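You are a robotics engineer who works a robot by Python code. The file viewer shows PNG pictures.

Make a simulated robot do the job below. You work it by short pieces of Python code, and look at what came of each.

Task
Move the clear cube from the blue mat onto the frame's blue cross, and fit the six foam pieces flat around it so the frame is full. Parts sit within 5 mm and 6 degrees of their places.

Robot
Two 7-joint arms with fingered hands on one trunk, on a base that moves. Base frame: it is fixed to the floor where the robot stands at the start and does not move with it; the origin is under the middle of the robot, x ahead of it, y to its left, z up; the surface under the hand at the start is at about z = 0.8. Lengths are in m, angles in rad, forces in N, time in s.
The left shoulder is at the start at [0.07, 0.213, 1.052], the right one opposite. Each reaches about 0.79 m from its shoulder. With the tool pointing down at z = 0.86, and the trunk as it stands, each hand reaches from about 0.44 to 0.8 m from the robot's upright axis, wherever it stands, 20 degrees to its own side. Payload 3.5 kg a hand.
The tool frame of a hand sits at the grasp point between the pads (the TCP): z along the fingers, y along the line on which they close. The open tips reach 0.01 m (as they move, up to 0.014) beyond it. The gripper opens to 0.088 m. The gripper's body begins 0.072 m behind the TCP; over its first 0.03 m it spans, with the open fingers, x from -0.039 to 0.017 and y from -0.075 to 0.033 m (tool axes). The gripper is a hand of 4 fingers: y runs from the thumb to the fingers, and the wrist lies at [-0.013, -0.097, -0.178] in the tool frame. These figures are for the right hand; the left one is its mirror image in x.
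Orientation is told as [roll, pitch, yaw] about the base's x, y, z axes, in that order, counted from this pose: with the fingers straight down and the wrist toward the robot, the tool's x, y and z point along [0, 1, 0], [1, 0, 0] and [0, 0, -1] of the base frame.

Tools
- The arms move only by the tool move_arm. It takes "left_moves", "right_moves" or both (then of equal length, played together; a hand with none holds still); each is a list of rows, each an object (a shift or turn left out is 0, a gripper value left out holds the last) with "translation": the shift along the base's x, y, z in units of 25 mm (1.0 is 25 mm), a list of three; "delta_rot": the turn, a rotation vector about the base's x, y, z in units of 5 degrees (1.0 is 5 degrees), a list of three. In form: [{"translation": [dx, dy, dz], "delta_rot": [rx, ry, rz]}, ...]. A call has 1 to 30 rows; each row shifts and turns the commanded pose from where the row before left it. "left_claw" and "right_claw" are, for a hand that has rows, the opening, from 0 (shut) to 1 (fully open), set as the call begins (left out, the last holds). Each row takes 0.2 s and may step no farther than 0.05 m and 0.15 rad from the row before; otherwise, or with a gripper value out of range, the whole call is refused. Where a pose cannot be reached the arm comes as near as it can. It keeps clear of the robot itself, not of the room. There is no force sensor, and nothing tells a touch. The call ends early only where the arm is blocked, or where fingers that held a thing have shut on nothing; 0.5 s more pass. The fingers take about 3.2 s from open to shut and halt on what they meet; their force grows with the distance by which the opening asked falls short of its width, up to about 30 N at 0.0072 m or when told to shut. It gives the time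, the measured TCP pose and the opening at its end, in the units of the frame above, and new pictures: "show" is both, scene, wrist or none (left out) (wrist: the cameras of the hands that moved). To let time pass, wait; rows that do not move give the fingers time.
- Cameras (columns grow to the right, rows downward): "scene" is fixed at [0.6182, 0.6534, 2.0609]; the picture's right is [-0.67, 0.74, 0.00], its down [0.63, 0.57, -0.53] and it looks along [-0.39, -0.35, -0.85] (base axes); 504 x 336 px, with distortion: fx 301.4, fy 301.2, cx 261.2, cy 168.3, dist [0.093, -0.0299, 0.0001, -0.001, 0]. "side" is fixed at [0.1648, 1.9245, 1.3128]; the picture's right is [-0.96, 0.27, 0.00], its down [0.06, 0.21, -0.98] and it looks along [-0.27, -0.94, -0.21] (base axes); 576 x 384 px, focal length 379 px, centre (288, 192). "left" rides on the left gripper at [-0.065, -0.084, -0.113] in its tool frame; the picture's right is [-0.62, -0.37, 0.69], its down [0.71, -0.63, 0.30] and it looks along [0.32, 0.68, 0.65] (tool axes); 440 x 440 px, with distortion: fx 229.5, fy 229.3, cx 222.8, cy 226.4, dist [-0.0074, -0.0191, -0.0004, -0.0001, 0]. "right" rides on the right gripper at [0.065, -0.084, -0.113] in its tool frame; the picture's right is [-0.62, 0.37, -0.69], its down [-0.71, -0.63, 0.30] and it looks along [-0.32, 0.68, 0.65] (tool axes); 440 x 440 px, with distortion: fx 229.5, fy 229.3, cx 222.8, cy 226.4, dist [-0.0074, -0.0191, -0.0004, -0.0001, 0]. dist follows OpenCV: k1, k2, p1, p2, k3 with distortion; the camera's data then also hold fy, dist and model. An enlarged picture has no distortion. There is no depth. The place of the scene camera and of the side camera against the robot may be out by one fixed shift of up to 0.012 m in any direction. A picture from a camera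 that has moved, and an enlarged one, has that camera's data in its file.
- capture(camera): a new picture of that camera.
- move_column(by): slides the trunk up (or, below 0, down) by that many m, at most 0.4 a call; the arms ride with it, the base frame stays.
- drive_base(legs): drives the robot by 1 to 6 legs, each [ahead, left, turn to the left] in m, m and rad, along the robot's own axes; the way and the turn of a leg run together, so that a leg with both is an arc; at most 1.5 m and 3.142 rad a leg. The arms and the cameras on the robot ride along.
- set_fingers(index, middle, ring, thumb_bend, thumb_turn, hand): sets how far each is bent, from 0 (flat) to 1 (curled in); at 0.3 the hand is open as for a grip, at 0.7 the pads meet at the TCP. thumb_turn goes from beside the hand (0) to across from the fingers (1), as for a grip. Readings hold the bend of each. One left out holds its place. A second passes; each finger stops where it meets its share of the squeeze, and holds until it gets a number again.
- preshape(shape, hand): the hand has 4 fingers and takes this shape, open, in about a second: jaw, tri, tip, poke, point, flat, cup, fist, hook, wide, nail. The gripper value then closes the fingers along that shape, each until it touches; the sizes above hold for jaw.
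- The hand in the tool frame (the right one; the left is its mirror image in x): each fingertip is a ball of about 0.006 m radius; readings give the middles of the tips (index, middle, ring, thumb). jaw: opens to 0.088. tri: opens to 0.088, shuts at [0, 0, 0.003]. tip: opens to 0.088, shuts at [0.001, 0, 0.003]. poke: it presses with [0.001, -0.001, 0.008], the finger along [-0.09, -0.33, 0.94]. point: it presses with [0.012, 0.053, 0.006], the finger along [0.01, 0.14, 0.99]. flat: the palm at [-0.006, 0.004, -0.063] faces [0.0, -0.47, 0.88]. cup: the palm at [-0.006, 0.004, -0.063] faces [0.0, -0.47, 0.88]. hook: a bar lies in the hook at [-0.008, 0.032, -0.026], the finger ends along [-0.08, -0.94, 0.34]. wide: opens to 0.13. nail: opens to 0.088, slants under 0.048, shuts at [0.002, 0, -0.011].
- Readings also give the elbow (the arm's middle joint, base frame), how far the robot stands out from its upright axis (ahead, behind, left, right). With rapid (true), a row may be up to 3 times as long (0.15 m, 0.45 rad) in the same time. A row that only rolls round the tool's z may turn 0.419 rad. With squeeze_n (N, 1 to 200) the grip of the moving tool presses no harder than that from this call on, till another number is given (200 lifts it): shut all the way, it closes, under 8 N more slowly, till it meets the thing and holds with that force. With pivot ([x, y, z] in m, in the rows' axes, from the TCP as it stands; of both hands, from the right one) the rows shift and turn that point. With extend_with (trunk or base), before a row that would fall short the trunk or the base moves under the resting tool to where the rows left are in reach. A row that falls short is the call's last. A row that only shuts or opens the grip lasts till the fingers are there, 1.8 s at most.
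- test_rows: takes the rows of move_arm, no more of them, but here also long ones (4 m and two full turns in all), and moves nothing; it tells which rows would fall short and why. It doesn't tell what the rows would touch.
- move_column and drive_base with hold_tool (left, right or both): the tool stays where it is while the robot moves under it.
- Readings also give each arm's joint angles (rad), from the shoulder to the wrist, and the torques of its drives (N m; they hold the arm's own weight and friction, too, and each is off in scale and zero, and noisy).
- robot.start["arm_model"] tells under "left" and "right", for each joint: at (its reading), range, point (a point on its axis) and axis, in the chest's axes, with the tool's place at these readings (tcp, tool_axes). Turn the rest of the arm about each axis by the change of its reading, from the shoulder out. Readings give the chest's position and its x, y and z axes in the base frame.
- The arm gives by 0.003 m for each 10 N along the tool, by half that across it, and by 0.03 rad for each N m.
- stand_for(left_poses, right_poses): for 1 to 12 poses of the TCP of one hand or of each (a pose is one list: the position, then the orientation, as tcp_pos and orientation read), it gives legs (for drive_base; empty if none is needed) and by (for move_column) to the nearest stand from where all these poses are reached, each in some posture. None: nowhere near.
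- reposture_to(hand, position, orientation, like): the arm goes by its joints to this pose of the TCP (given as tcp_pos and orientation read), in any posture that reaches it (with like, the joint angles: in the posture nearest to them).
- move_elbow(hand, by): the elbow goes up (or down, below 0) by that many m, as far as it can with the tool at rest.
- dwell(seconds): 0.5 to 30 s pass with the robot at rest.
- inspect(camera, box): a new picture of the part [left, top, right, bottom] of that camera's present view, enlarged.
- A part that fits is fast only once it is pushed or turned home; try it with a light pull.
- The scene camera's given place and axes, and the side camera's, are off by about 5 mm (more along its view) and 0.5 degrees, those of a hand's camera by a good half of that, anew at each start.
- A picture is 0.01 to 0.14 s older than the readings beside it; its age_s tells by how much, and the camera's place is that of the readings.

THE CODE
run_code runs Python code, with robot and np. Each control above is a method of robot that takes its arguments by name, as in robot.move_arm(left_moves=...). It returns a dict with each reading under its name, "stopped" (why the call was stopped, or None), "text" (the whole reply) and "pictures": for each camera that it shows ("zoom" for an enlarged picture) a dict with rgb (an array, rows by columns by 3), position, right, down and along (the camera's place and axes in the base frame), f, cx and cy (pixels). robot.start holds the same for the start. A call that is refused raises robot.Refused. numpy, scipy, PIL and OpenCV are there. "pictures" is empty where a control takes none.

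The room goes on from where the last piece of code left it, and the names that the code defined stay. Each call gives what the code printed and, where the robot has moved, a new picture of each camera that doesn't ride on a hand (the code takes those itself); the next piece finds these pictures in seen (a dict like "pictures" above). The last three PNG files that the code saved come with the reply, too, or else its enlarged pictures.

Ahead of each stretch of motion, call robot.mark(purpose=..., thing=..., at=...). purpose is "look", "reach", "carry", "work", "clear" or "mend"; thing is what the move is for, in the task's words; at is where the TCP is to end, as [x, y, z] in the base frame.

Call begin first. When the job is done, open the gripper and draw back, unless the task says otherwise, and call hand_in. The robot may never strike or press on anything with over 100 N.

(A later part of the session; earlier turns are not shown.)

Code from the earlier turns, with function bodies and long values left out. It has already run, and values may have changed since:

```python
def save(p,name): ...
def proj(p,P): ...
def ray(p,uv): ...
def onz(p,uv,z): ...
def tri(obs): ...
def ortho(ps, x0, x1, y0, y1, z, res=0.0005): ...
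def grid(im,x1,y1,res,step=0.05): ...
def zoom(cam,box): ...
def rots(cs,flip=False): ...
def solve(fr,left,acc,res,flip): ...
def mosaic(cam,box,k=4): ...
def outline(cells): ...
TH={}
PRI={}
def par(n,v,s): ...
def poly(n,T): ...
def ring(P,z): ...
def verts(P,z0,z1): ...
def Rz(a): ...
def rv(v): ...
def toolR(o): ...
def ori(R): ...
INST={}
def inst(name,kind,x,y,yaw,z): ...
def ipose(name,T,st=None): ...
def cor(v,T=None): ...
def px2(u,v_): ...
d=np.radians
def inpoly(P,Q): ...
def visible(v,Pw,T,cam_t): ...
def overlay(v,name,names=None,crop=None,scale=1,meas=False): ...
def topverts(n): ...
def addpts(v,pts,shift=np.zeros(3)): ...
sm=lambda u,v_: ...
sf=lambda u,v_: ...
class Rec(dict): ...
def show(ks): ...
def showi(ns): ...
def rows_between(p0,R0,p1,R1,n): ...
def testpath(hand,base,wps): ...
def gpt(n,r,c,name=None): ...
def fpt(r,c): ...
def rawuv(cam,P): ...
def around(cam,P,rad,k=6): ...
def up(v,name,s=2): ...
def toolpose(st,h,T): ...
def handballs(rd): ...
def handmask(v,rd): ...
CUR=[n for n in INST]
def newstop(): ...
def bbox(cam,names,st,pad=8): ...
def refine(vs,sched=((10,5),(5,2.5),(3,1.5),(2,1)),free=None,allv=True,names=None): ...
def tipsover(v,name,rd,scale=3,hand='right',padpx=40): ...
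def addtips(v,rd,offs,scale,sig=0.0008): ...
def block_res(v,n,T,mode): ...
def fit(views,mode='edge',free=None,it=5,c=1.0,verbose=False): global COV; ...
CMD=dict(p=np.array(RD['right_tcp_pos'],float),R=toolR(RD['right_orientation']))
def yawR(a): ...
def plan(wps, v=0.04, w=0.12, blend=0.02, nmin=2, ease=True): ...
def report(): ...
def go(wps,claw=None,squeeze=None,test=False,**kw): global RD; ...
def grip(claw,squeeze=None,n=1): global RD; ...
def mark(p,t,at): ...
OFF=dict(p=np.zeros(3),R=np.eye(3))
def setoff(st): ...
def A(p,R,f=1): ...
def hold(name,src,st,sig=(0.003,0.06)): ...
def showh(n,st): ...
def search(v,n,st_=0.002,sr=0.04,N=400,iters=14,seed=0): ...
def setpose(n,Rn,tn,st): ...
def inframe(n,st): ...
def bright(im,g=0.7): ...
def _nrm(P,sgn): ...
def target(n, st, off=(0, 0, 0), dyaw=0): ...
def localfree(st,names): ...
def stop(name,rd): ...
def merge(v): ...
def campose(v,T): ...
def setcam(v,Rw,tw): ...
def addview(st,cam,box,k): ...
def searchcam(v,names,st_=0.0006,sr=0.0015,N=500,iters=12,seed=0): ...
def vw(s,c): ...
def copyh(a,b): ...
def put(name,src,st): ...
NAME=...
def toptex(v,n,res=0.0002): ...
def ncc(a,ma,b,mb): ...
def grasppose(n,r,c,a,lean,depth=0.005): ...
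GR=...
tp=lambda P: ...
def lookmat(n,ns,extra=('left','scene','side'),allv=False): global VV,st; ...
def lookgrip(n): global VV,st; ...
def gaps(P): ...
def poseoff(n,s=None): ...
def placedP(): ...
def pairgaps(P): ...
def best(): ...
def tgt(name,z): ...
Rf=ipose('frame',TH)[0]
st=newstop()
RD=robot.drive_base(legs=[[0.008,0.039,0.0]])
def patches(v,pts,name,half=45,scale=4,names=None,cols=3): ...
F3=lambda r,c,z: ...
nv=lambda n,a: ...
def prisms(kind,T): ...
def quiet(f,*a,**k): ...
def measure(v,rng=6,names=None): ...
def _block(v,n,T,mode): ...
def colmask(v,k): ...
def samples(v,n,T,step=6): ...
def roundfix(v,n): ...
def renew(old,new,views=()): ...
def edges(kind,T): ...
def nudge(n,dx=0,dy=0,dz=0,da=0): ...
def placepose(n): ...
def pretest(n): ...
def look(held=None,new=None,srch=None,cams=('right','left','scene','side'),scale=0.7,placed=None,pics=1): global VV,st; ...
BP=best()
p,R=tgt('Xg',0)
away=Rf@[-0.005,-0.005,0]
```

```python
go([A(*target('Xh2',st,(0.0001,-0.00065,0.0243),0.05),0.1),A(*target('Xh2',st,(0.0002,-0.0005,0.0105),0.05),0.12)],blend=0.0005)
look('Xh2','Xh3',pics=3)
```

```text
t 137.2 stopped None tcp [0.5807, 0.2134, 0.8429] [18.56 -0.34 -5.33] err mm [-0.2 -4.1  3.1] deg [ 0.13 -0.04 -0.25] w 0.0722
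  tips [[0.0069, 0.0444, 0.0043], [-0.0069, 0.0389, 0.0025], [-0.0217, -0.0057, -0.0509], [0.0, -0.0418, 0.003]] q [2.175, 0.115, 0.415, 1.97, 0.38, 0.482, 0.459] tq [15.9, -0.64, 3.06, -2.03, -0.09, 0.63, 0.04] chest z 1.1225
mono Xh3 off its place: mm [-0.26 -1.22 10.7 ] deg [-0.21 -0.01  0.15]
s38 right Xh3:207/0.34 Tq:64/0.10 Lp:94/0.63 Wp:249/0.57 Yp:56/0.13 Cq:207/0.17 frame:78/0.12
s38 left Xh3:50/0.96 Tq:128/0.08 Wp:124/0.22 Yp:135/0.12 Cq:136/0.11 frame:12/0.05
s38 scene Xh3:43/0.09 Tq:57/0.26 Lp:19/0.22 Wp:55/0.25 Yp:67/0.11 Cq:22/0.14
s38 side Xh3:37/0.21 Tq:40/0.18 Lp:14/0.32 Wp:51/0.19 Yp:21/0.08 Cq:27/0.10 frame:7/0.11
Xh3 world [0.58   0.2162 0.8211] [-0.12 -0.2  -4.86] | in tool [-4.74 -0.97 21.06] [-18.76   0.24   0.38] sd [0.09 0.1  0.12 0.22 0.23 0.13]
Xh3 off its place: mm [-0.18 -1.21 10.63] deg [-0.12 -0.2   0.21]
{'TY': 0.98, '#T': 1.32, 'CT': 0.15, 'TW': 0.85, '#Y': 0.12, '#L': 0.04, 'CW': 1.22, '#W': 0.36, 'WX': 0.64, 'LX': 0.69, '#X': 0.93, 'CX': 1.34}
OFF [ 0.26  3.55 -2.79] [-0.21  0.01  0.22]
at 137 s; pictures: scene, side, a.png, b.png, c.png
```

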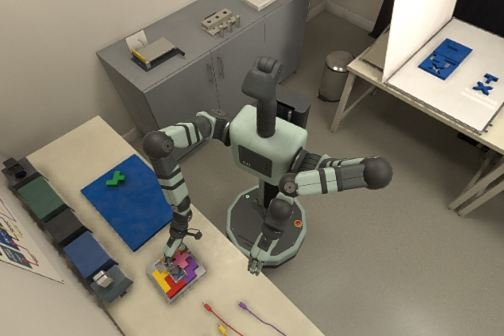

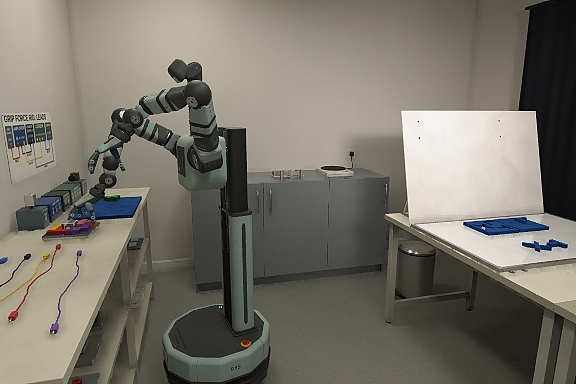

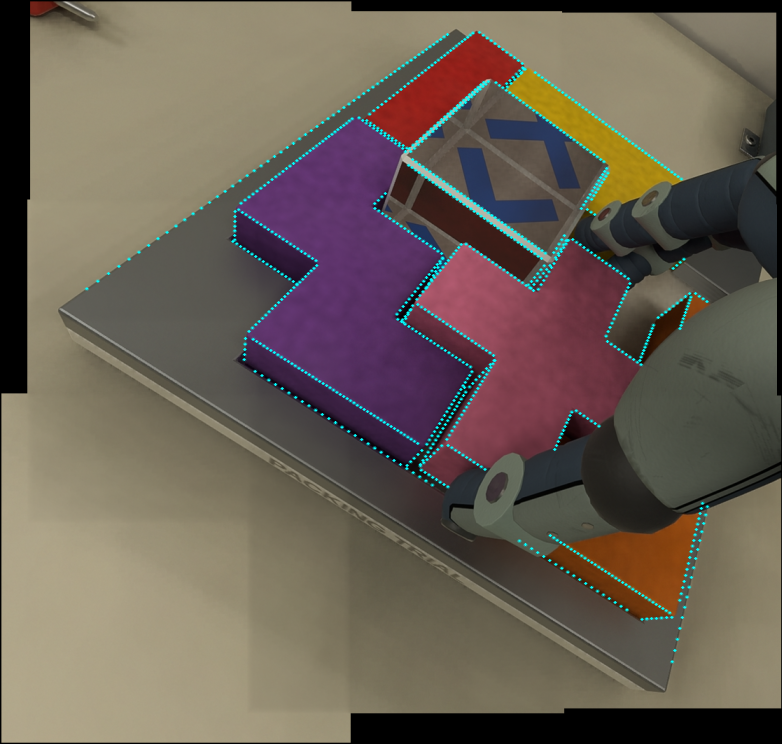

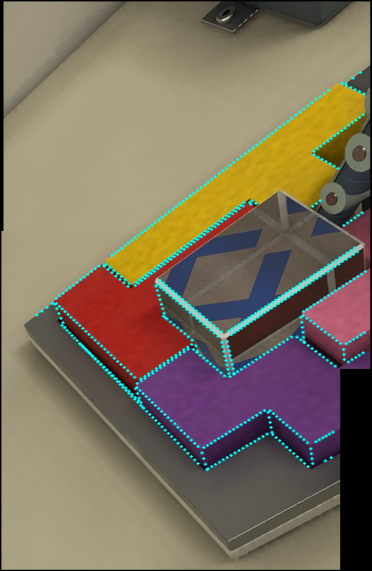

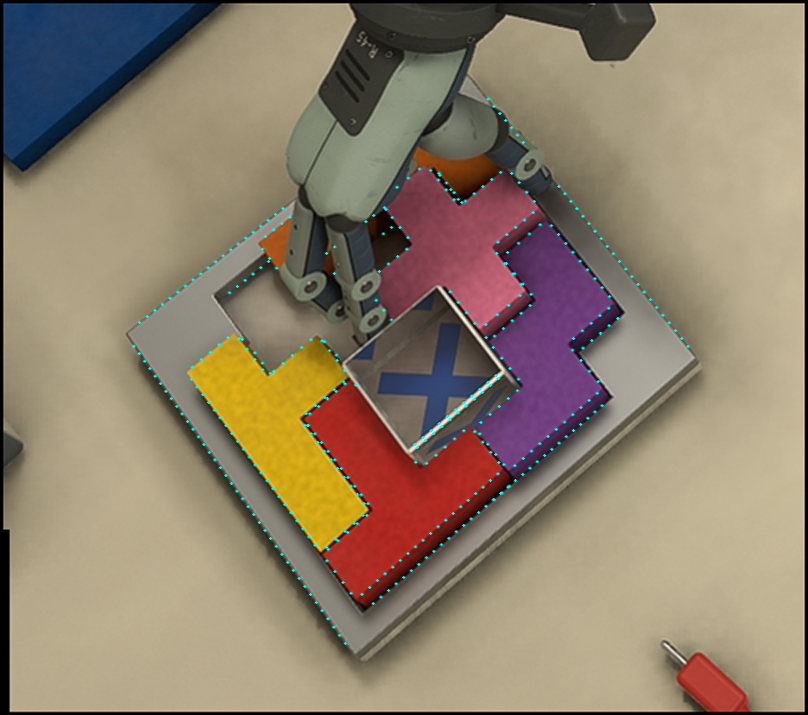

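```python
go([A(*target('Xh3',st,(-0.0001,-0.0003,0.0002),0.05),0.1)])
look('Xh3','Xh4')
e,a=inframe('Xh4',st)
if abs(e[2])<0.0012 and np.abs(a).max()<1.5:
    mark('clear',NAME['X'],CMD['p']+[0,0,0.06]); grip(0.92)
    put('Xp','Xh4',st); look(placed='Xp',srch=(0.0008,0.02)); BP=best()
```

```text
t 138.4 stopped None tcp [0.5809, 0.2153, 0.8321] [18.62 -0.29 -5.79] err mm [-0.2 -3.   2.7] deg [ 0.05 -0.18 -0.55] w 0.0722
  tips [[0.0069, 0.0444, 0.0043], [-0.0069, 0.0389, 0.0025], [-0.0217, -0.0057, -0.0509], [0.0, -0.0418, 0.003]] q [2.143, 0.103, 0.414, 1.953, 0.384, 0.496, 0.471] tq [15.98, -0.6, 2.93, -1.61, -0.05, 0.69, 0.06] chest z 1.1225
mono Xh4 off its place: mm [ 0.37 -0.13  0.18] deg [-0.05  0.5  -0.39]
s39 right Xh4:127/0.24 Tq:65/0.13 Lp:104/0.65 Wp:260/0.30 Yp:60/0.08 Cq:245/0.17 frame:77/0.22
s39 left Xh4:40/0.25 Tq:128/0.08 Wp:125/0.23 Yp:141/0.12 Cq:136/0.12 frame:10/0.05
s39 scene Xh4:42/0.14 Tq:57/0.25 Lp:26/0.16 Wp:55/0.18 Yp:67/0.11 Cq:22/0.13
s39 side Xh4:27/0.22 Tq:41/0.21 Lp:33/0.28 Wp:50/0.23 Yp:21/0.09 Cq:27/0.15 frame:7/0.10
Xh4 world [0.5806 0.2174 0.8108] [ 0.22  0.17 -5.45] | in tool [-4.62 -0.9  21.08] [-18.42   0.51   0.22] sd [0.12 0.14 0.13 0.25 0.27 0.14]
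Xh4 off its place: mm [ 0.31 -0.04  0.26] deg [ 0.22  0.17 -0.38]
{'TY': 0.98, '#T': 1.32, 'CT': 0.15, 'TW': 0.85, '#Y': 0.12, '#L': 0.04, 'CW': 1.22, '#W': 0.36, 'WX': 0.81, 'LX': 1.95, '#X': 1.38, 'CX': 0.54}
OFF [-0.02  3.4  -2.84] [-0.07  0.13  0.58]
Xh4 off its place: mm [ 0.31 -0.04  0.26] deg [ 0.22  0.17 -0.38]
t 139.9 stopped None tcp [0.5806, 0.2153, 0.8321] [18.62 -0.29 -5.79] err mm [-0.5 -3.   2.7] deg [ 0.05 -0.18 -0.55] w 0.0808
  tips [[0.0073, 0.0474, 0.0029], [-0.0063, 0.0461, 0.0019], [-0.0208, -0.0061, -0.0469], [-0.0016, -0.047, 0.0019]] q [2.143, 0.103, 0.414, 1.953, 0.384, 0.496, 0.471] tq [16.32, -0.22, 3.01, -1.87, -0.04, 0.61, 0.04] chest z 1.1225
score 0.78
mono Xp off its place: mm [ 0.05 -0.19  0.  ] deg [ 0.    0.   -0.04]
s40 right Xp:143/0.33 Tq:64/0.11 Lp:97/0.68 Wp:260/0.36 Yp:67/0.06 Cq:245/0.19 frame:77/0.20
s40 left Xp:37/0.39 Tq:128/0.09 Wp:124/0.22 Yp:138/0.11 Cq:136/0.12 frame:10/0.04
s40 scene Xp:42/0.19 Tq:57/0.24 Lp:28/0.18 Wp:55/0.19 Yp:67/0.10 Cq:22/0.13
s40 side Xp:29/0.15 Tq:41/0.20 Lp:33/0.26 Wp:50/0.27 Yp:21/0.11 Cq:29/0.15 frame:7/0.10
Xp off its place: mm [-0.   -0.22  0.  ] deg [ 0.    0.   -0.06]
{'TY': 0.98, '#T': 1.32, 'CT': 0.15, 'TW': 0.85, '#Y': 0.12, '#L': 0.04, 'CW': 1.22, '#W': 0.36, 'WX': 0.88, 'LX': 1.84, '#X': 1.13, 'CX': 0.78}
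OFF [ 0.28  3.49 -2.8 ] [-0.06  0.13  0.59]
{'X': [-0.0, -0.22, -0.06], 'T': [-0.4, -0.72, 0.88], 'L': [-1.08, -1.06, -0.05], 'W': [-0.31, 0.35, 0.63], 'Y': [0.34, -0.41, 0.88], 'C': [0.09, -0.42, 0.07], 'F': [0.11, -0.51, 0.07]}
{'TY': 0.98, '#T': 1.32, 'CT': 0.15, 'TW': 0.85, '#Y': 0.12, 'FY': 0.62, '#F': 0.65, 'FL': 1.51, 'FX': 1.06, '#L': 0.04, 'CW': 1.22, '#W': 0.36, 'WX': 0.88, 'LX': 1.84, '#X': 1.13, 'CF': 1.11, 'CX': 0.78}
at 140 s; pictures: scene, side, a.png
```

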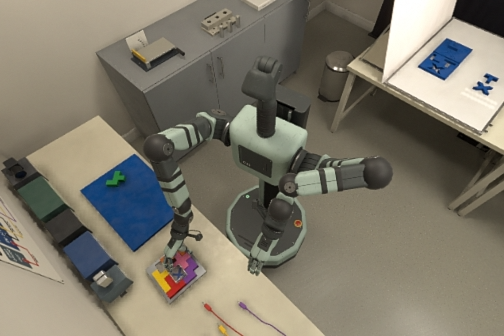

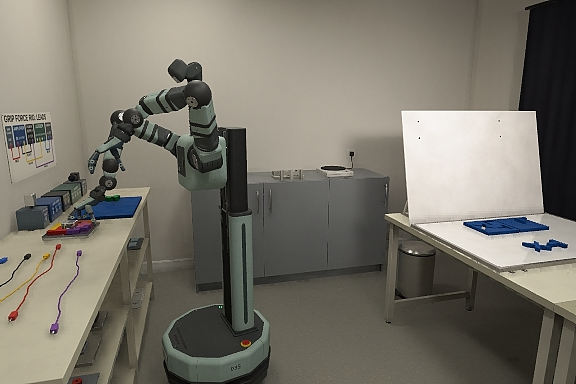

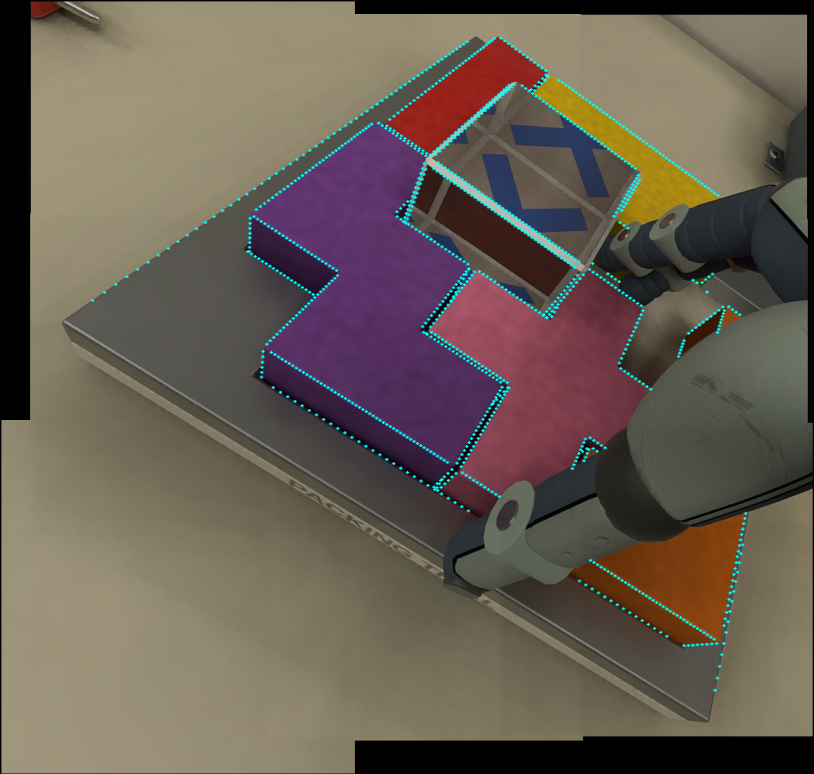

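```python
GR['F']=(2.5,4.47,0,5)
pg,Rg=grasppose('F',*GR['F'],depth=0.0026); pg=pg+Rg@[0,-0.0005,0]
mark('reach',NAME['F'],pg)
OFF['p']=np.array([0.0001,0.0035,-0.0015]); OFF['R']=rv(d([-0.3,-0.3,0.4]))
go([(CMD['p']+[0,-0.003,0.055],CMD['R'],0.4),A(pg+[0,0,0.052],Rg),A(pg+[0,0,0.02],Rg,0.4)],blend=0.018)
lookmat('F',['F0','mat'],allv=True); BP=best()
```

```text
t 145.0 stopped None tcp [0.535, -0.2817, 0.8612] [ 4.81  0.17 42.8 ] err mm [ 0.  -1.4  1.1] deg [ 0.05  0.3  -0.3 ] w 0.0808
  tips [[0.0061, 0.0436, 0.0034], [-0.0063, 0.0461, 0.0019], [-0.0208, -0.0061, -0.0469], [-0.0016, -0.047, 0.0019]] q [2.595, 1.098, -0.661, 1.241, -0.531, -0.841, -1.288] tq [8.59, -13.06, 2.72, -3.16, -0.73, 0.07, 0.06] chest z 1.1221
score 0.74
s41 right F0:239/0.26 mat:110/0.25
s41 left Xp:40/0.55 Tq:129/0.10 Wp:131/0.20 Yp:164/0.11 Cq:136/0.11 frame:7/0.11
s41 scene Xp:46/0.12 Tq:56/0.24 Lp:75/0.08 Wp:55/0.14 Yp:67/0.12 Cq:23/0.15
s41 side Xp:29/0.22 Tq:41/0.22 Lp:41/0.29 Wp:51/0.26 Yp:21/0.08 Cq:47/0.15 frame:8/0.11
Xp off its place: mm [-0.08 -0.19  0.  ] deg [ 0.    0.   -0.05]
Tq off its place: mm [-0.42 -0.69  0.  ] deg [0.   0.   0.86]
Lp off its place: mm [-1.1  -1.03  0.  ] deg [ 0.    0.   -0.12]
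Wp off its place: mm [-0.31  0.37  0.  ] deg [0.   0.   0.61]
Yp off its place: mm [ 0.35 -0.39  0.  ] deg [0.   0.   0.87]
Cq off its place: mm [ 0.07 -0.41  0.  ] deg [0.   0.   0.06]
hand from grasp pose mm [ 1.39  1.19 20.72] deg [-0.07 -0.01  0.05] OFF [-0.12  1.69 -2.22]
{'X': [-0.08, -0.19, -0.05], 'T': [-0.42, -0.69, 0.86], 'L': [-1.1, -1.03, -0.12], 'W': [-0.31, 0.37, 0.61], 'Y': [0.35, -0.39, 0.87], 'C': [0.07, -0.41, 0.06], 'F': [0.08, -0.5, 0.08]}
{'TY': 0.99, '#T': 1.31, 'CT': 0.18, 'TW': 0.82, '#Y': 0.11, 'FY': 0.63, '#F': 0.66, 'FL': 1.48, 'FX': 1.1, '#L': 0.01, 'CW': 1.2, '#W': 0.35, 'WX': 0.81, 'LX': 1.78, '#X': 1.06, 'CF': 1.11, 'CX': 0.77}
at 145 s; pictures: scene, side, a.png
```

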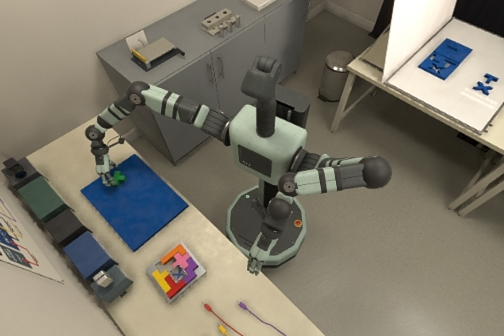

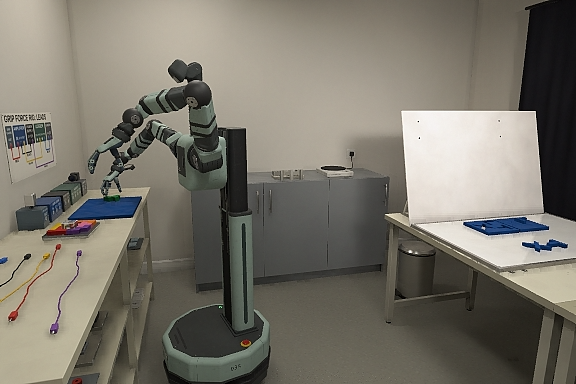

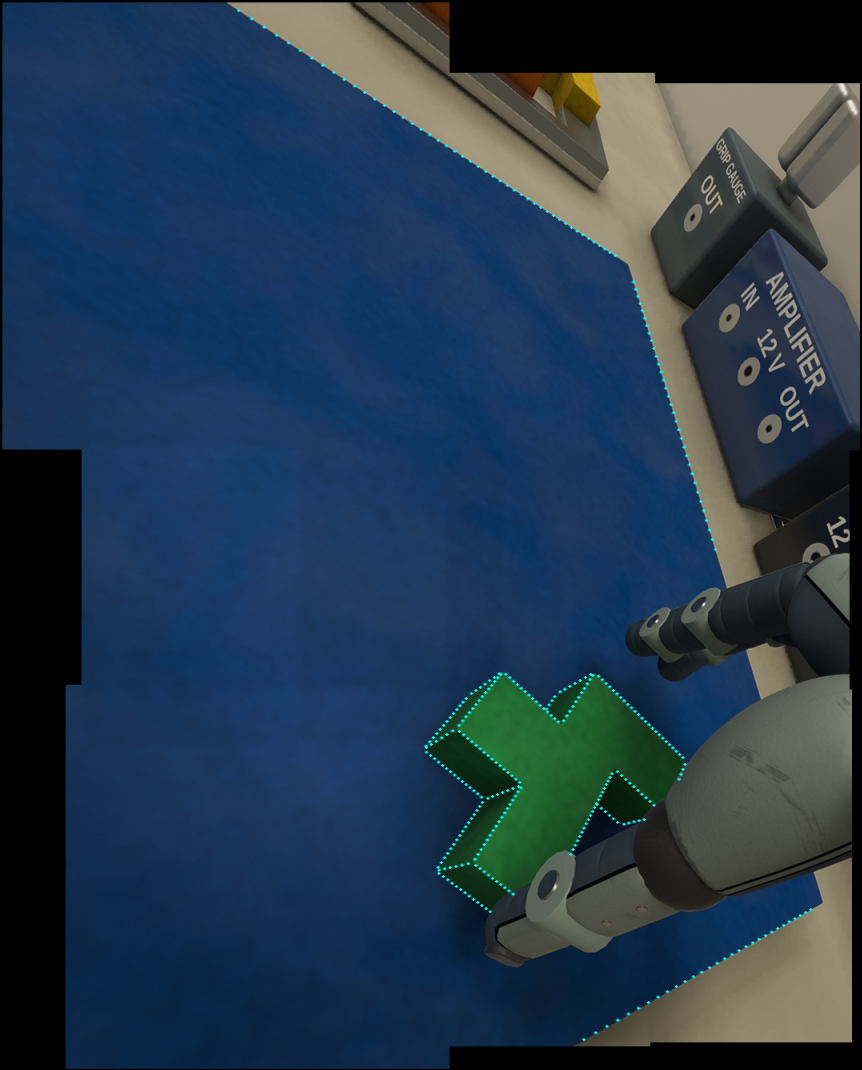

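```python
pretest('F')
go([A(pg+Rg@[0,0.0003,0],Rg,0.22)])
lookmat('F',['F0','mat'],extra=())
Rt,tt=toolpose(st,'right',TH); Ro,to=ipose('F0',TH); dep=[]
for q in ([0.007,0.042,0.0036],[-0.007,0.041,0.003],[0,-0.041,0.003]):
    l=Ro.T@(Rt@q+tt-to)*1000; dep.append(23.6-l[2]); print(np.round(l,1))
print(dep)
if 2.0<min(dep) and max(dep)<3.8:
    grip(0,squeeze=4); lookgrip('F'); up(around('side',np.array(RD['right_tcp_pos']),20),'b.png')
```

```text
16 every row is in reach
t 146.3 stopped None tcp [0.5347, -0.285, 0.842] [ 4.81  0.17 42.69] err mm [-0.3 -3.1  2.6] deg [-0.03  0.29 -0.36] w 0.0808
  tips [[0.0061, 0.0436, 0.0034], [-0.0063, 0.0461, 0.0019], [-0.0208, -0.0061, -0.0469], [-0.0016, -0.047, 0.0019]] q [2.512, 1.14, -0.59, 1.204, -0.52, -0.833, -1.312] tq [8.03, -11.99, 3.13, -3.47, -0.72, 0.1, 0.01] chest z 1.1221
score 0.73
s42 right F0:239/0.21 mat:79/0.18
hand from grasp pose mm [-0.37 -0.5   0.23] deg [-0.11  0.01  0.04] OFF [ 0.04  2.51 -2.45]
[37.3  7.3 21.5]
[36.3 -6.7 20.9]
[-45.7   0.2  21.6]
[np.float64(2.143047363804378), np.float64(2.7474484101654326), np.float64(2.0284906274257644)]
t 147.6 stopped None tcp [0.5348, -0.2849, 0.8423] [ 4.81  0.17 42.8 ] err mm [-0.2 -3.   2.9] deg [-0.03  0.29 -0.24] w 0.071
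  tips [[0.0067, 0.044, 0.0038], [-0.0068, 0.0406, 0.0033], [-0.0212, -0.0054, -0.049], [-0.0009, -0.0389, 0.0028]] q [2.512, 1.138, -0.592, 1.206, -0.52, -0.831, -1.312] tq [7.93, -12.12, 3.03, -3.37, -0.7, 0.0, 0.04] chest z 1.1221
score 0.65
s43 right Fg:280/0.33
Fg world [ 0.5391 -0.281   0.818 ] [-0.3   0.66 42.79] | in tool [-2.41  5.24 24.18] [-5.14  0.54 -0.03] sd [0.09 0.16 0.2  0.22 0.23 0.11]
at 148 s; pictures: scene, side, a.png, b.png
```

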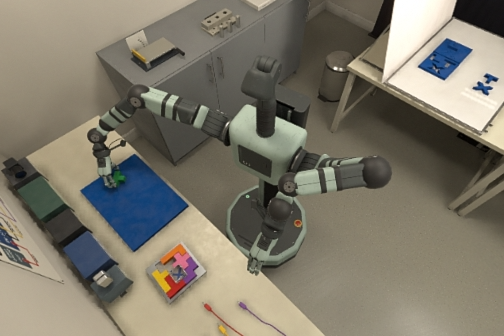

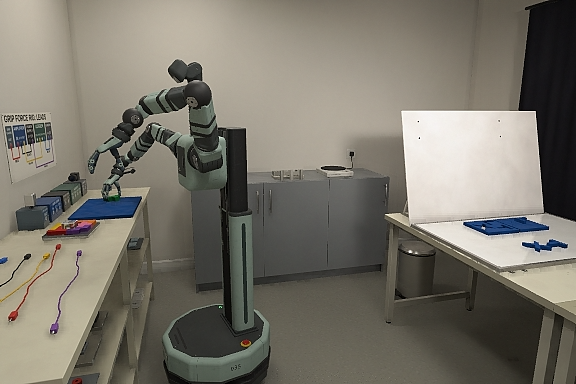

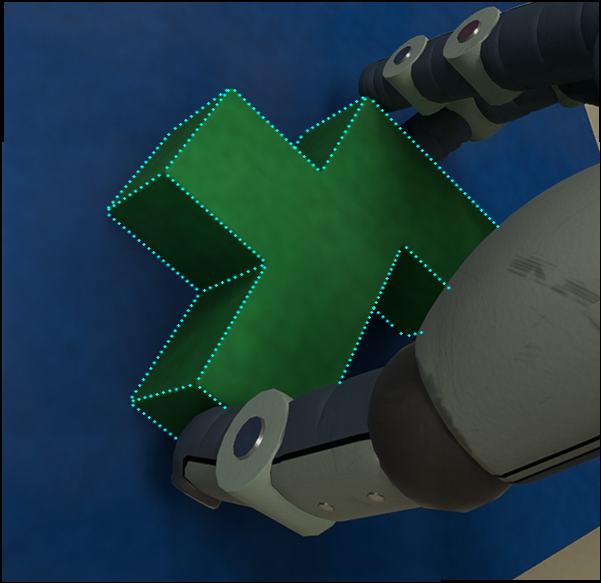

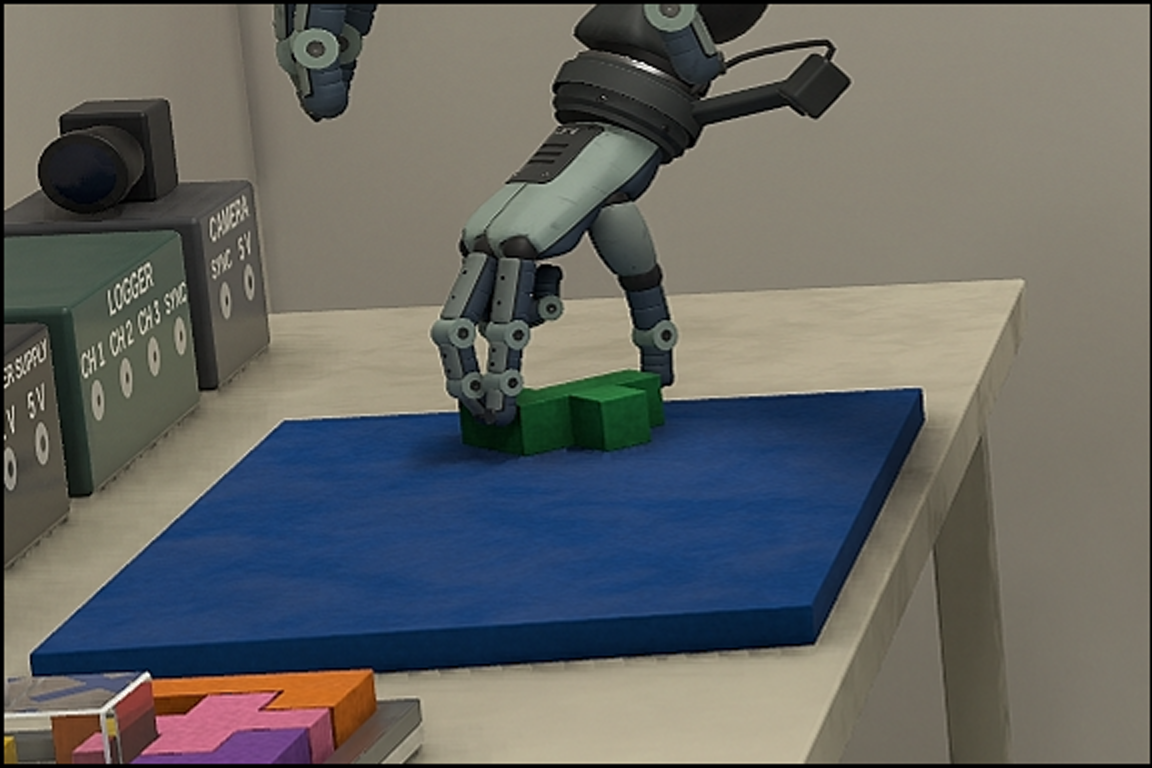

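```python
p,R=tgt('Fg',0); mark('carry',NAME['F'],p+[0,0,0.0085])
OFF['p']=np.array([0.0003,0.0033,-0.0014]); OFF['R']=rv(d([-0.15,0.05,0.45])); away=Rf@[0,-0.005,0]
go([(CMD['p']+[0,0,0.02],CMD['R'],0.25),A(p+away+[-0.01,-0.05,0.042],R,0.85),A(p+away+[0,0,0.031],R,0.5)],blend=0.01)
look('Fg','Fh1',srch=(0.001,0.04),pics=3)
```

```text
t 152.8 stopped None tcp [0.6248, 0.1847, 0.8664] [ 5.44 -0.4  -4.93] err mm [-0.4 -2.6  2.3] deg [ 0.46  0.07 -0.37] w 0.0687
  tips [[0.0067, 0.044, 0.0038], [-0.0068, 0.0406, 0.0033], [-0.0206, -0.0041, -0.0519], [-0.0002, -0.0376, 0.0017]] q [2.238, 0.026, 0.36, 1.798, 0.475, 0.194, 0.368] tq [16.71, 0.44, 1.9, -2.64, 0.14, 0.65, 0.06] chest z 1.1214
score 0.53
mono Fh1 off its place: mm [-0.55 -5.91 31.61] deg [0.47 0.23 0.71]
s44 right Xp:226/0.19 Tq:138/0.08 Lp:162/0.28 Wp:227/0.43 Yp:123/0.07 Fh1:268/0.27 Cq:269/0.12 frame:92/0.10
s44 left Xp:34/0.39 Tq:130/0.11 Wp:119/0.37 Yp:104/0.06 Fh1:105/0.32 Cq:135/0.11 frame:9/1.72
s44 scene Xp:45/0.14 Tq:56/0.18 Lp:40/0.15 Wp:54/0.19 Yp:60/0.14 Fh1:57/0.22 Cq:22/0.14
s44 side Xp:29/0.20 Tq:41/0.25 Lp:37/0.28 Wp:49/0.38 Yp:21/0.12 Fh1:53/0.24 Cq:47/0.14 frame:9/0.11
Fh1 world [0.6296 0.183  0.842 ] [ 0.31  0.32 -4.43] | in tool [-2.75  4.91 24.14] [-5.05  0.75  0.41] sd [0.07 0.09 0.12 0.17 0.18 0.09]
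Fh1 off its place: mm [-0.61 -5.91 31.73] deg [0.31 0.32 0.63]
{'TY': 0.99, '#T': 1.31, 'CT': 0.18, 'TW': 0.82, '#Y': 0.11, 'FY': 2.33, '#F': -4.67, 'FL': -4.31, 'FX': 0.07, '#L': 0.01, 'CW': 1.2, '#W': 0.35, 'WX': 0.81, 'LX': 1.78, '#X': 1.06, 'CF': 6.45, 'CX': 0.77}
OFF [ 0.61  3.44 -2.14] [-0.38 -0.09  0.36]
at 153 s; pictures: scene, side, a.png, b.png, c.png
```

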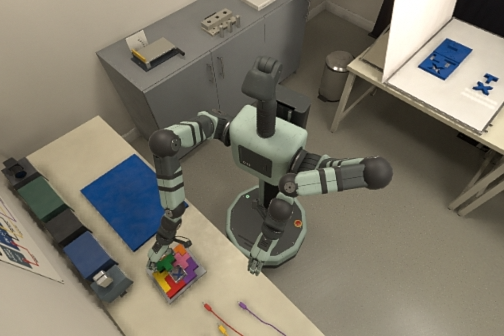

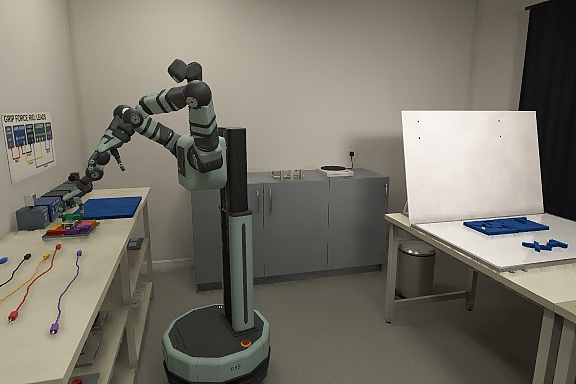

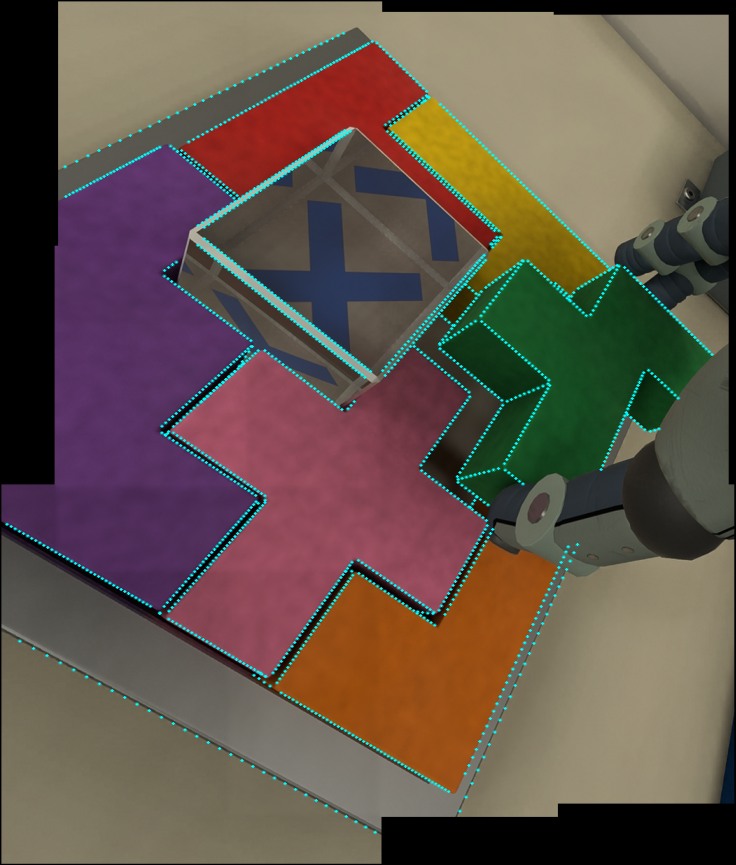

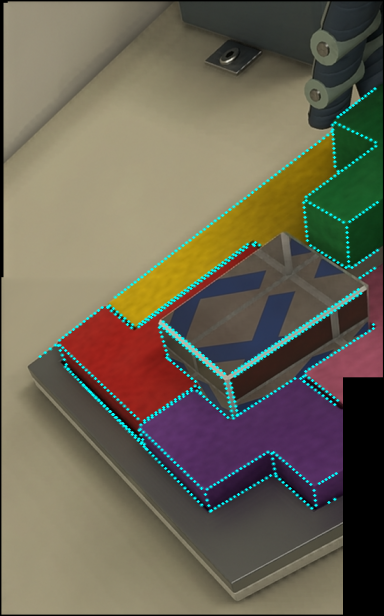

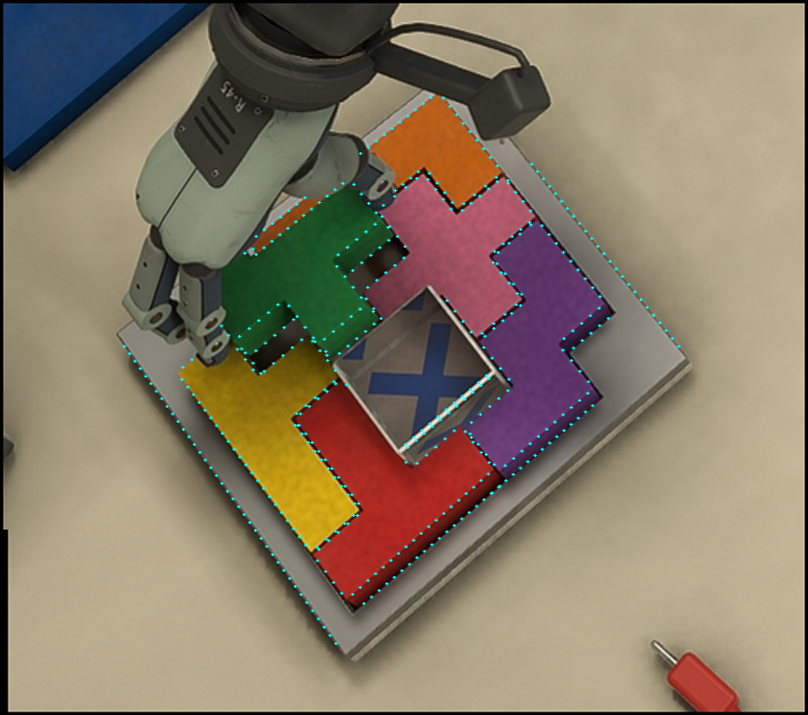

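```python
go([A(*target('Fh1',st,(0.0001,-0.0009,0.0255),0.1),0.12)])
look('Fh1','Fh2')
```

```text
t 153.9 stopped None tcp [0.6256, 0.1902, 0.86] [ 4.98 -0.69 -5.33] err mm [-0.6 -2.2  2.2] deg [ 0.31  0.12 -0.25] w 0.0687
  tips [[0.0067, 0.044, 0.0038], [-0.0068, 0.0406, 0.0033], [-0.0206, -0.0041, -0.0519], [-0.0002, -0.0376, 0.0017]] q [2.213, 0.002, 0.367, 1.778, 0.494, 0.197, 0.393] tq [16.69, -0.16, 2.23, -3.14, 0.29, 0.61, 0.08] chest z 1.1214
mono Fh2 off its place: mm [-0.36 -1.15 25.3 ] deg [ 0.05 -0.03  0.23]
s45 right Xp:227/0.17 Tq:142/0.16 Lp:170/0.30 Wp:232/0.38 Yp:110/0.05 Fh2:245/0.34 Cq:275/0.09 frame:90/0.09
s45 left Xp:34/0.52 Tq:130/0.10 Wp:121/0.34 Yp:101/0.13 Fh2:83/0.22 Cq:136/0.14 frame:10/1.65
s45 scene Xp:43/0.12 Tq:56/0.18 Lp:30/0.15 Wp:55/0.24 Yp:58/0.13 Fh2:52/0.17 Cq:22/0.14
s45 side Xp:29/0.24 Tq:41/0.26 Lp:32/0.30 Wp:49/0.37 Yp:21/0.13 Fh2:47/0.24 Cq:46/0.12 frame:9/0.11
Fh2 world [0.6302 0.1877 0.8355] [-0.15  0.06 -4.9 ] | in tool [-2.78  4.95 24.24] [-5.11  0.79  0.44] sd [0.08 0.09 0.12 0.17 0.18 0.09]
Fh2 off its place: mm [-0.39 -1.17 25.29] deg [-0.15  0.06  0.17]
{'TY': 0.99, '#T': 1.31, 'CT': 0.18, 'TW': 0.82, '#Y': 0.11, 'FY': 1.28, '#F': 0.01, 'FL': 0.76, 'FX': 0.58, '#L': 0.01, 'CW': 1.2, '#W': 0.35, 'WX': 0.81, 'LX': 1.78, '#X': 1.06, 'CF': 1.76, 'CX': 0.77}
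OFF [ 1.14  3.6  -2.04] [-0.3  -0.11  0.33]
at 154 s; pictures: scene, side, a.png
```

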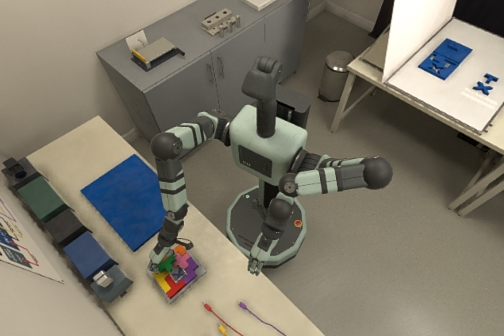

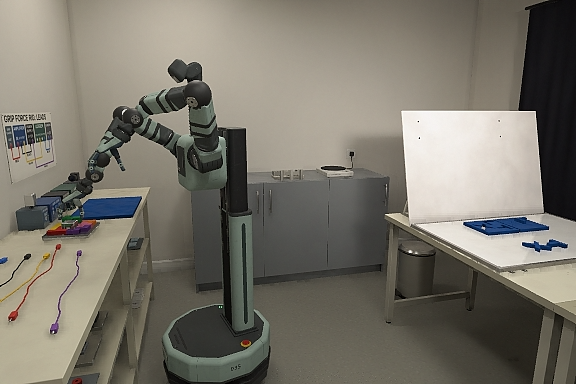

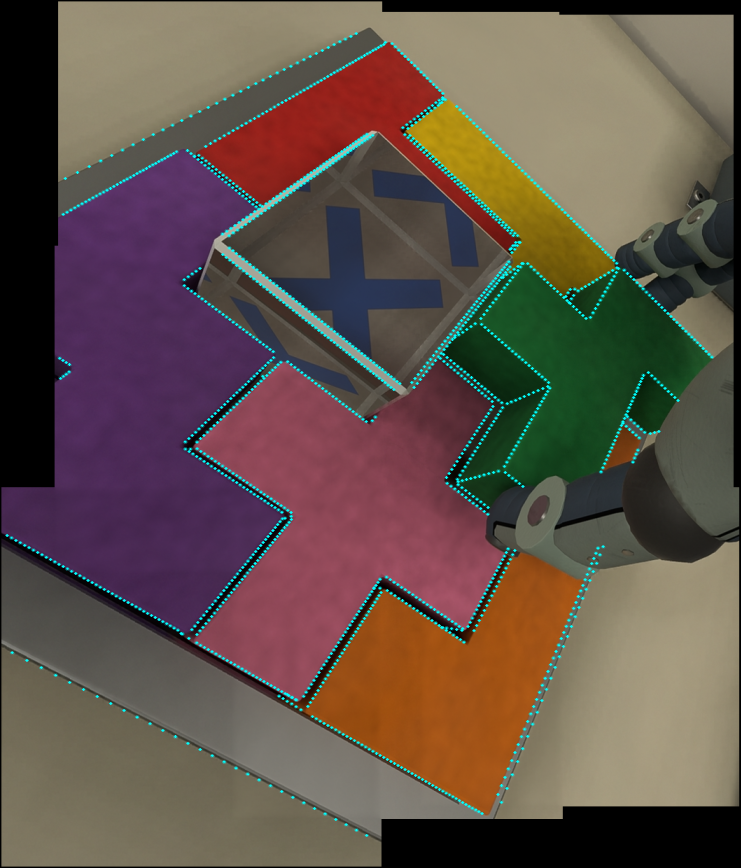

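```python
go([A(*target('Fh2',st,(0.0001,-0.0008,0.0242),0.1),0.05),A(*target('Fh2',st,(0.0001,-0.0001,0.0108),0.1),0.12)],blend=0.0005)
look('Fh2','Fh3'); up(around('side',np.array(RD['right_tcp_pos']),20),'b.png',2.5)
```

```text
t 155.3 stopped None tcp [0.6253, 0.1906, 0.8486] [ 4.98 -0.8  -5.33] err mm [-1.5 -2.8  5.3] deg [ 0.16  0.08 -0.19] w 0.069
  tips [[0.0067, 0.044, 0.0038], [-0.0085, 0.0399, 0.0033], [-0.0206, -0.0041, -0.0519], [-0.0025, -0.0401, 0.002]] q [2.176, -0.007, 0.36, 1.758, 0.49, 0.215, 0.393] tq [15.08, -0.69, 2.59, -2.77, -0.41, 0.4, 0.06] chest z 1.1206
mono Fh3 off its place: mm [ 0.22 -0.99 14.23] deg [ 0.45 -0.69  0.63]
s46 right Xp:179/0.94 Tq:112/0.68 Lp:61/0.35 Wp:117/0.59 Yp:68/1.08 Fh3:16/0.55 Cq:291/0.47 frame:11/1.58
s46 left Xp:23/0.78 Tq:87/0.58 Wp:111/0.49 Yp:75/1.25 Fh3:4/0.66 Cq:107/0.29 frame:40/1.78
s46 scene Xp:31/0.69 Tq:39/1.01 Lp:25/0.08 Wp:55/0.46 Yp:45/0.85 Fh3:23/0.77 Cq:13/0.17
s46 side Xp:29/0.66 Tq:41/0.82 Lp:30/0.33 Wp:51/0.48 Yp:21/0.85 Fh3:18/0.38 Cq:46/0.90 frame:8/0.10
Fh3 world [0.6305 0.1884 0.8254] [ 2.68 -0.3  -4.06] | in tool [-0.72  3.72 22.08] [-2.23  0.68  1.19] sd [0.28 0.25 0.27 0.64 0.38 0.27]
Fh3 off its place: mm [-0.21 -0.47 15.13] deg [ 2.68 -0.3   1.  ]
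{'TY': 0.99, '#T': 1.31, 'CT': 0.18, 'TW': 0.82, '#Y': 0.11, 'FY': 0.43, '#F': 0.73, 'FL': 0.86, 'FX': 0.25, '#L': 0.01, 'CW': 1.2, '#W': 0.35, 'WX': 0.81, 'LX': 1.78, '#X': 1.06, 'CF': 0.97, 'CX': 0.77}
OFF [ 0.45  5.85 -4.03] [-0.1  -0.01  0.16]
at 155 s; pictures: scene, side, a.png, b.png
```

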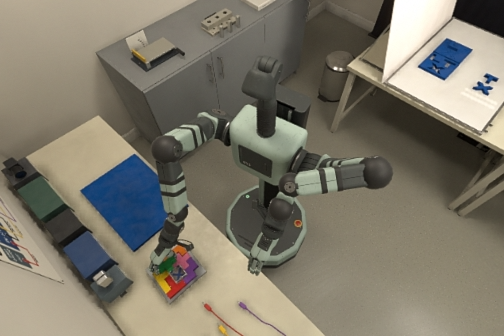

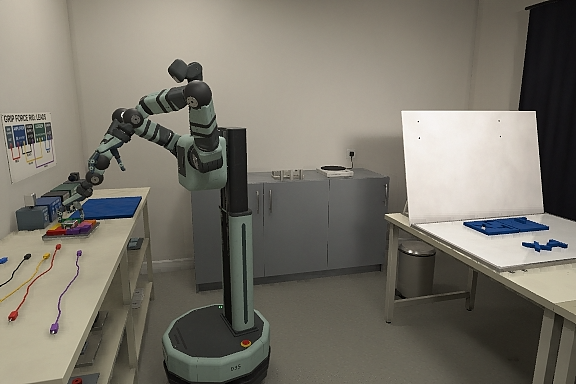

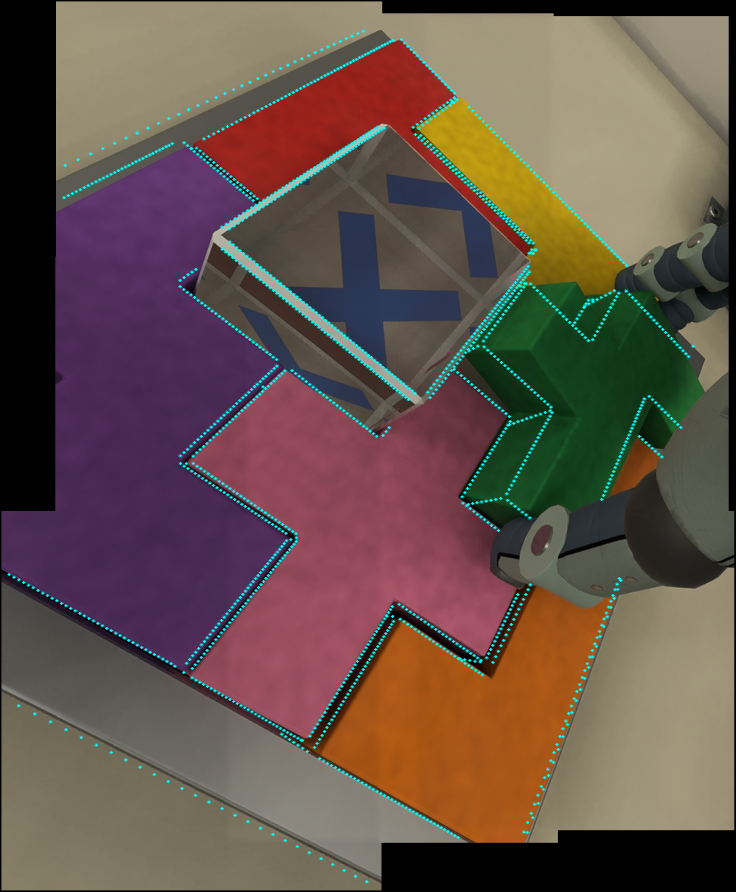

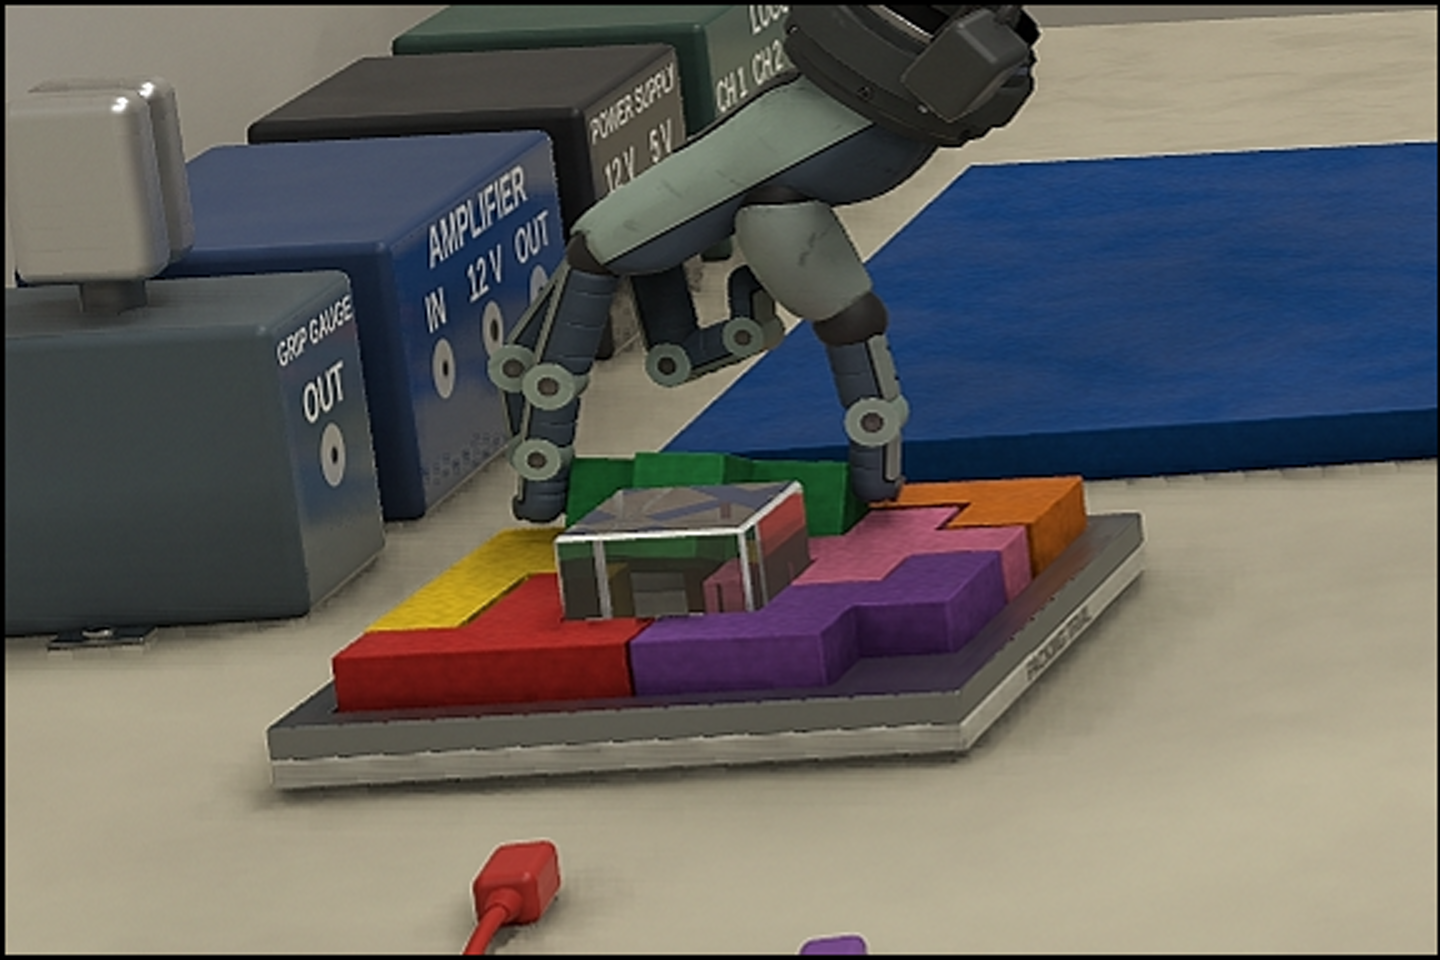

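```python
def renewall(tag,views):
    for n in [n for n in CUR if INST[n].get('z')=='zf']: renew(n,n[0]+tag,views)
    return [n for n in CUR if INST[n].get('z')=='zf']
PL=renewall('r',VV)
for v in VV: v['m']={}
v=VV[0]
for i in range(6): TH[f'{st}rightn{i}']=0.; TH[f'{st}leftn{i}']=PRI[f'{st}leftn{i}'][0]
out=[]
for ang in (8,14,20,26):
    copyh('Fh2','Fh3'); R_,t_=ipose('Fh3',TH,st); c_=t_+R_@[0,-0.003,0.02]; D=R_@rv([d(ang),0,0])@R_.T
    setpose('Fh3',D@R_,c_+D@(t_-c_)+[0,-0.001,0.001],st); out.append((search(v,'Fh3',0.002,0.06),ipose('Fh3',TH,st))); print(ang,out[-1][0])
setpose('Fh3',*max(out,key=lambda o:o[0])[1],st)
print(searchcam(v,['frame','Lr']))
quiet(refine,VV[:2],((3,1.5),(2,1)),free=localfree(st,[]),allv=False,names=['frame'])
for n in PL: search(v,n,0.001,0.015)
refine(VV,((5,2.5),(3,1.5),(2,1),(2,1)),free=localfree(st,PL+['Fh3']),allv=False)
for n in PL+['Fh3']: inframe(n,st)
showh('Fh3',st); setoff(st); print(OFF['p']); print(pairgaps(placedP()))
overlay(v,'a.png'); overlay(VV[2],'b.png',scale=2)
```

```text
8 0.33105684501497884
14 0.37142860050429005
20 0.3974105587459445
26 0.3933345918218621
0.8302573598577379
s46 right Xr:292/0.24 Tr:145/0.27 Lr:163/0.18 Wr:227/0.34 Yr:105/0.08 Fh3:217/0.52 Cr:291/0.11 frame:87/0.15
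s46 left Xr:43/0.86 Tr:111/0.16 Wr:122/0.32 Yr:95/0.07 Fh3:75/0.40 Cr:136/0.14 frame:48/0.85
s46 scene Xr:49/0.35 Tr:53/0.13 Lr:25/0.12 Wr:55/0.41 Yr:66/0.22 Fh3:40/0.48 Cr:22/0.15
s46 side Xr:29/0.16 Tr:41/0.14 Lr:30/0.34 Wr:50/0.35 Yr:22/0.07 Fh3:23/0.24 Cr:45/0.10 frame:8/0.10
Xr off its place: mm [-0.3   1.88  0.  ] deg [0.   0.   1.06]
Tr off its place: mm [-0.43  1.01  0.  ] deg [ 0.    0.   -0.05]
Lr off its place: mm [-1.08 -0.96  0.  ] deg [ 0.    0.   -0.05]
Wr off its place: mm [-0.38  1.04  0.  ] deg [0.   0.   0.04]
Yr off its place: mm [0.66 2.05 0.  ] deg [ 0.   0.  -0.1]
Cr off its place: mm [0.1  1.51 0.  ] deg [0.   0.   0.11]
Fh3 off its place: mm [ 1.07  4.08 19.33] deg [21.3  -4.48  0.6 ]
Fh3 world [0.6321 0.1928 0.8296] [21.3  -4.48 -4.46] | in tool [ 2.45  5.51 18.82] [16.41 -3.61  1.24] sd [0.1  0.12 0.13 0.19 0.21 0.11]
[ 0.00073937  0.00411721 -0.00470016]
{'TY': -0.08, '#T': 0.11, 'CT': 0.39, 'TW': 0.96, '#Y': 0.4, '#L': 0.06, 'CW': 0.56, '#W': 0.08, 'WX': -0.04, 'LX': 1.98, '#X': 0.63, 'CX': -0.03}
at 155 s; pictures: a.png, b.png
```

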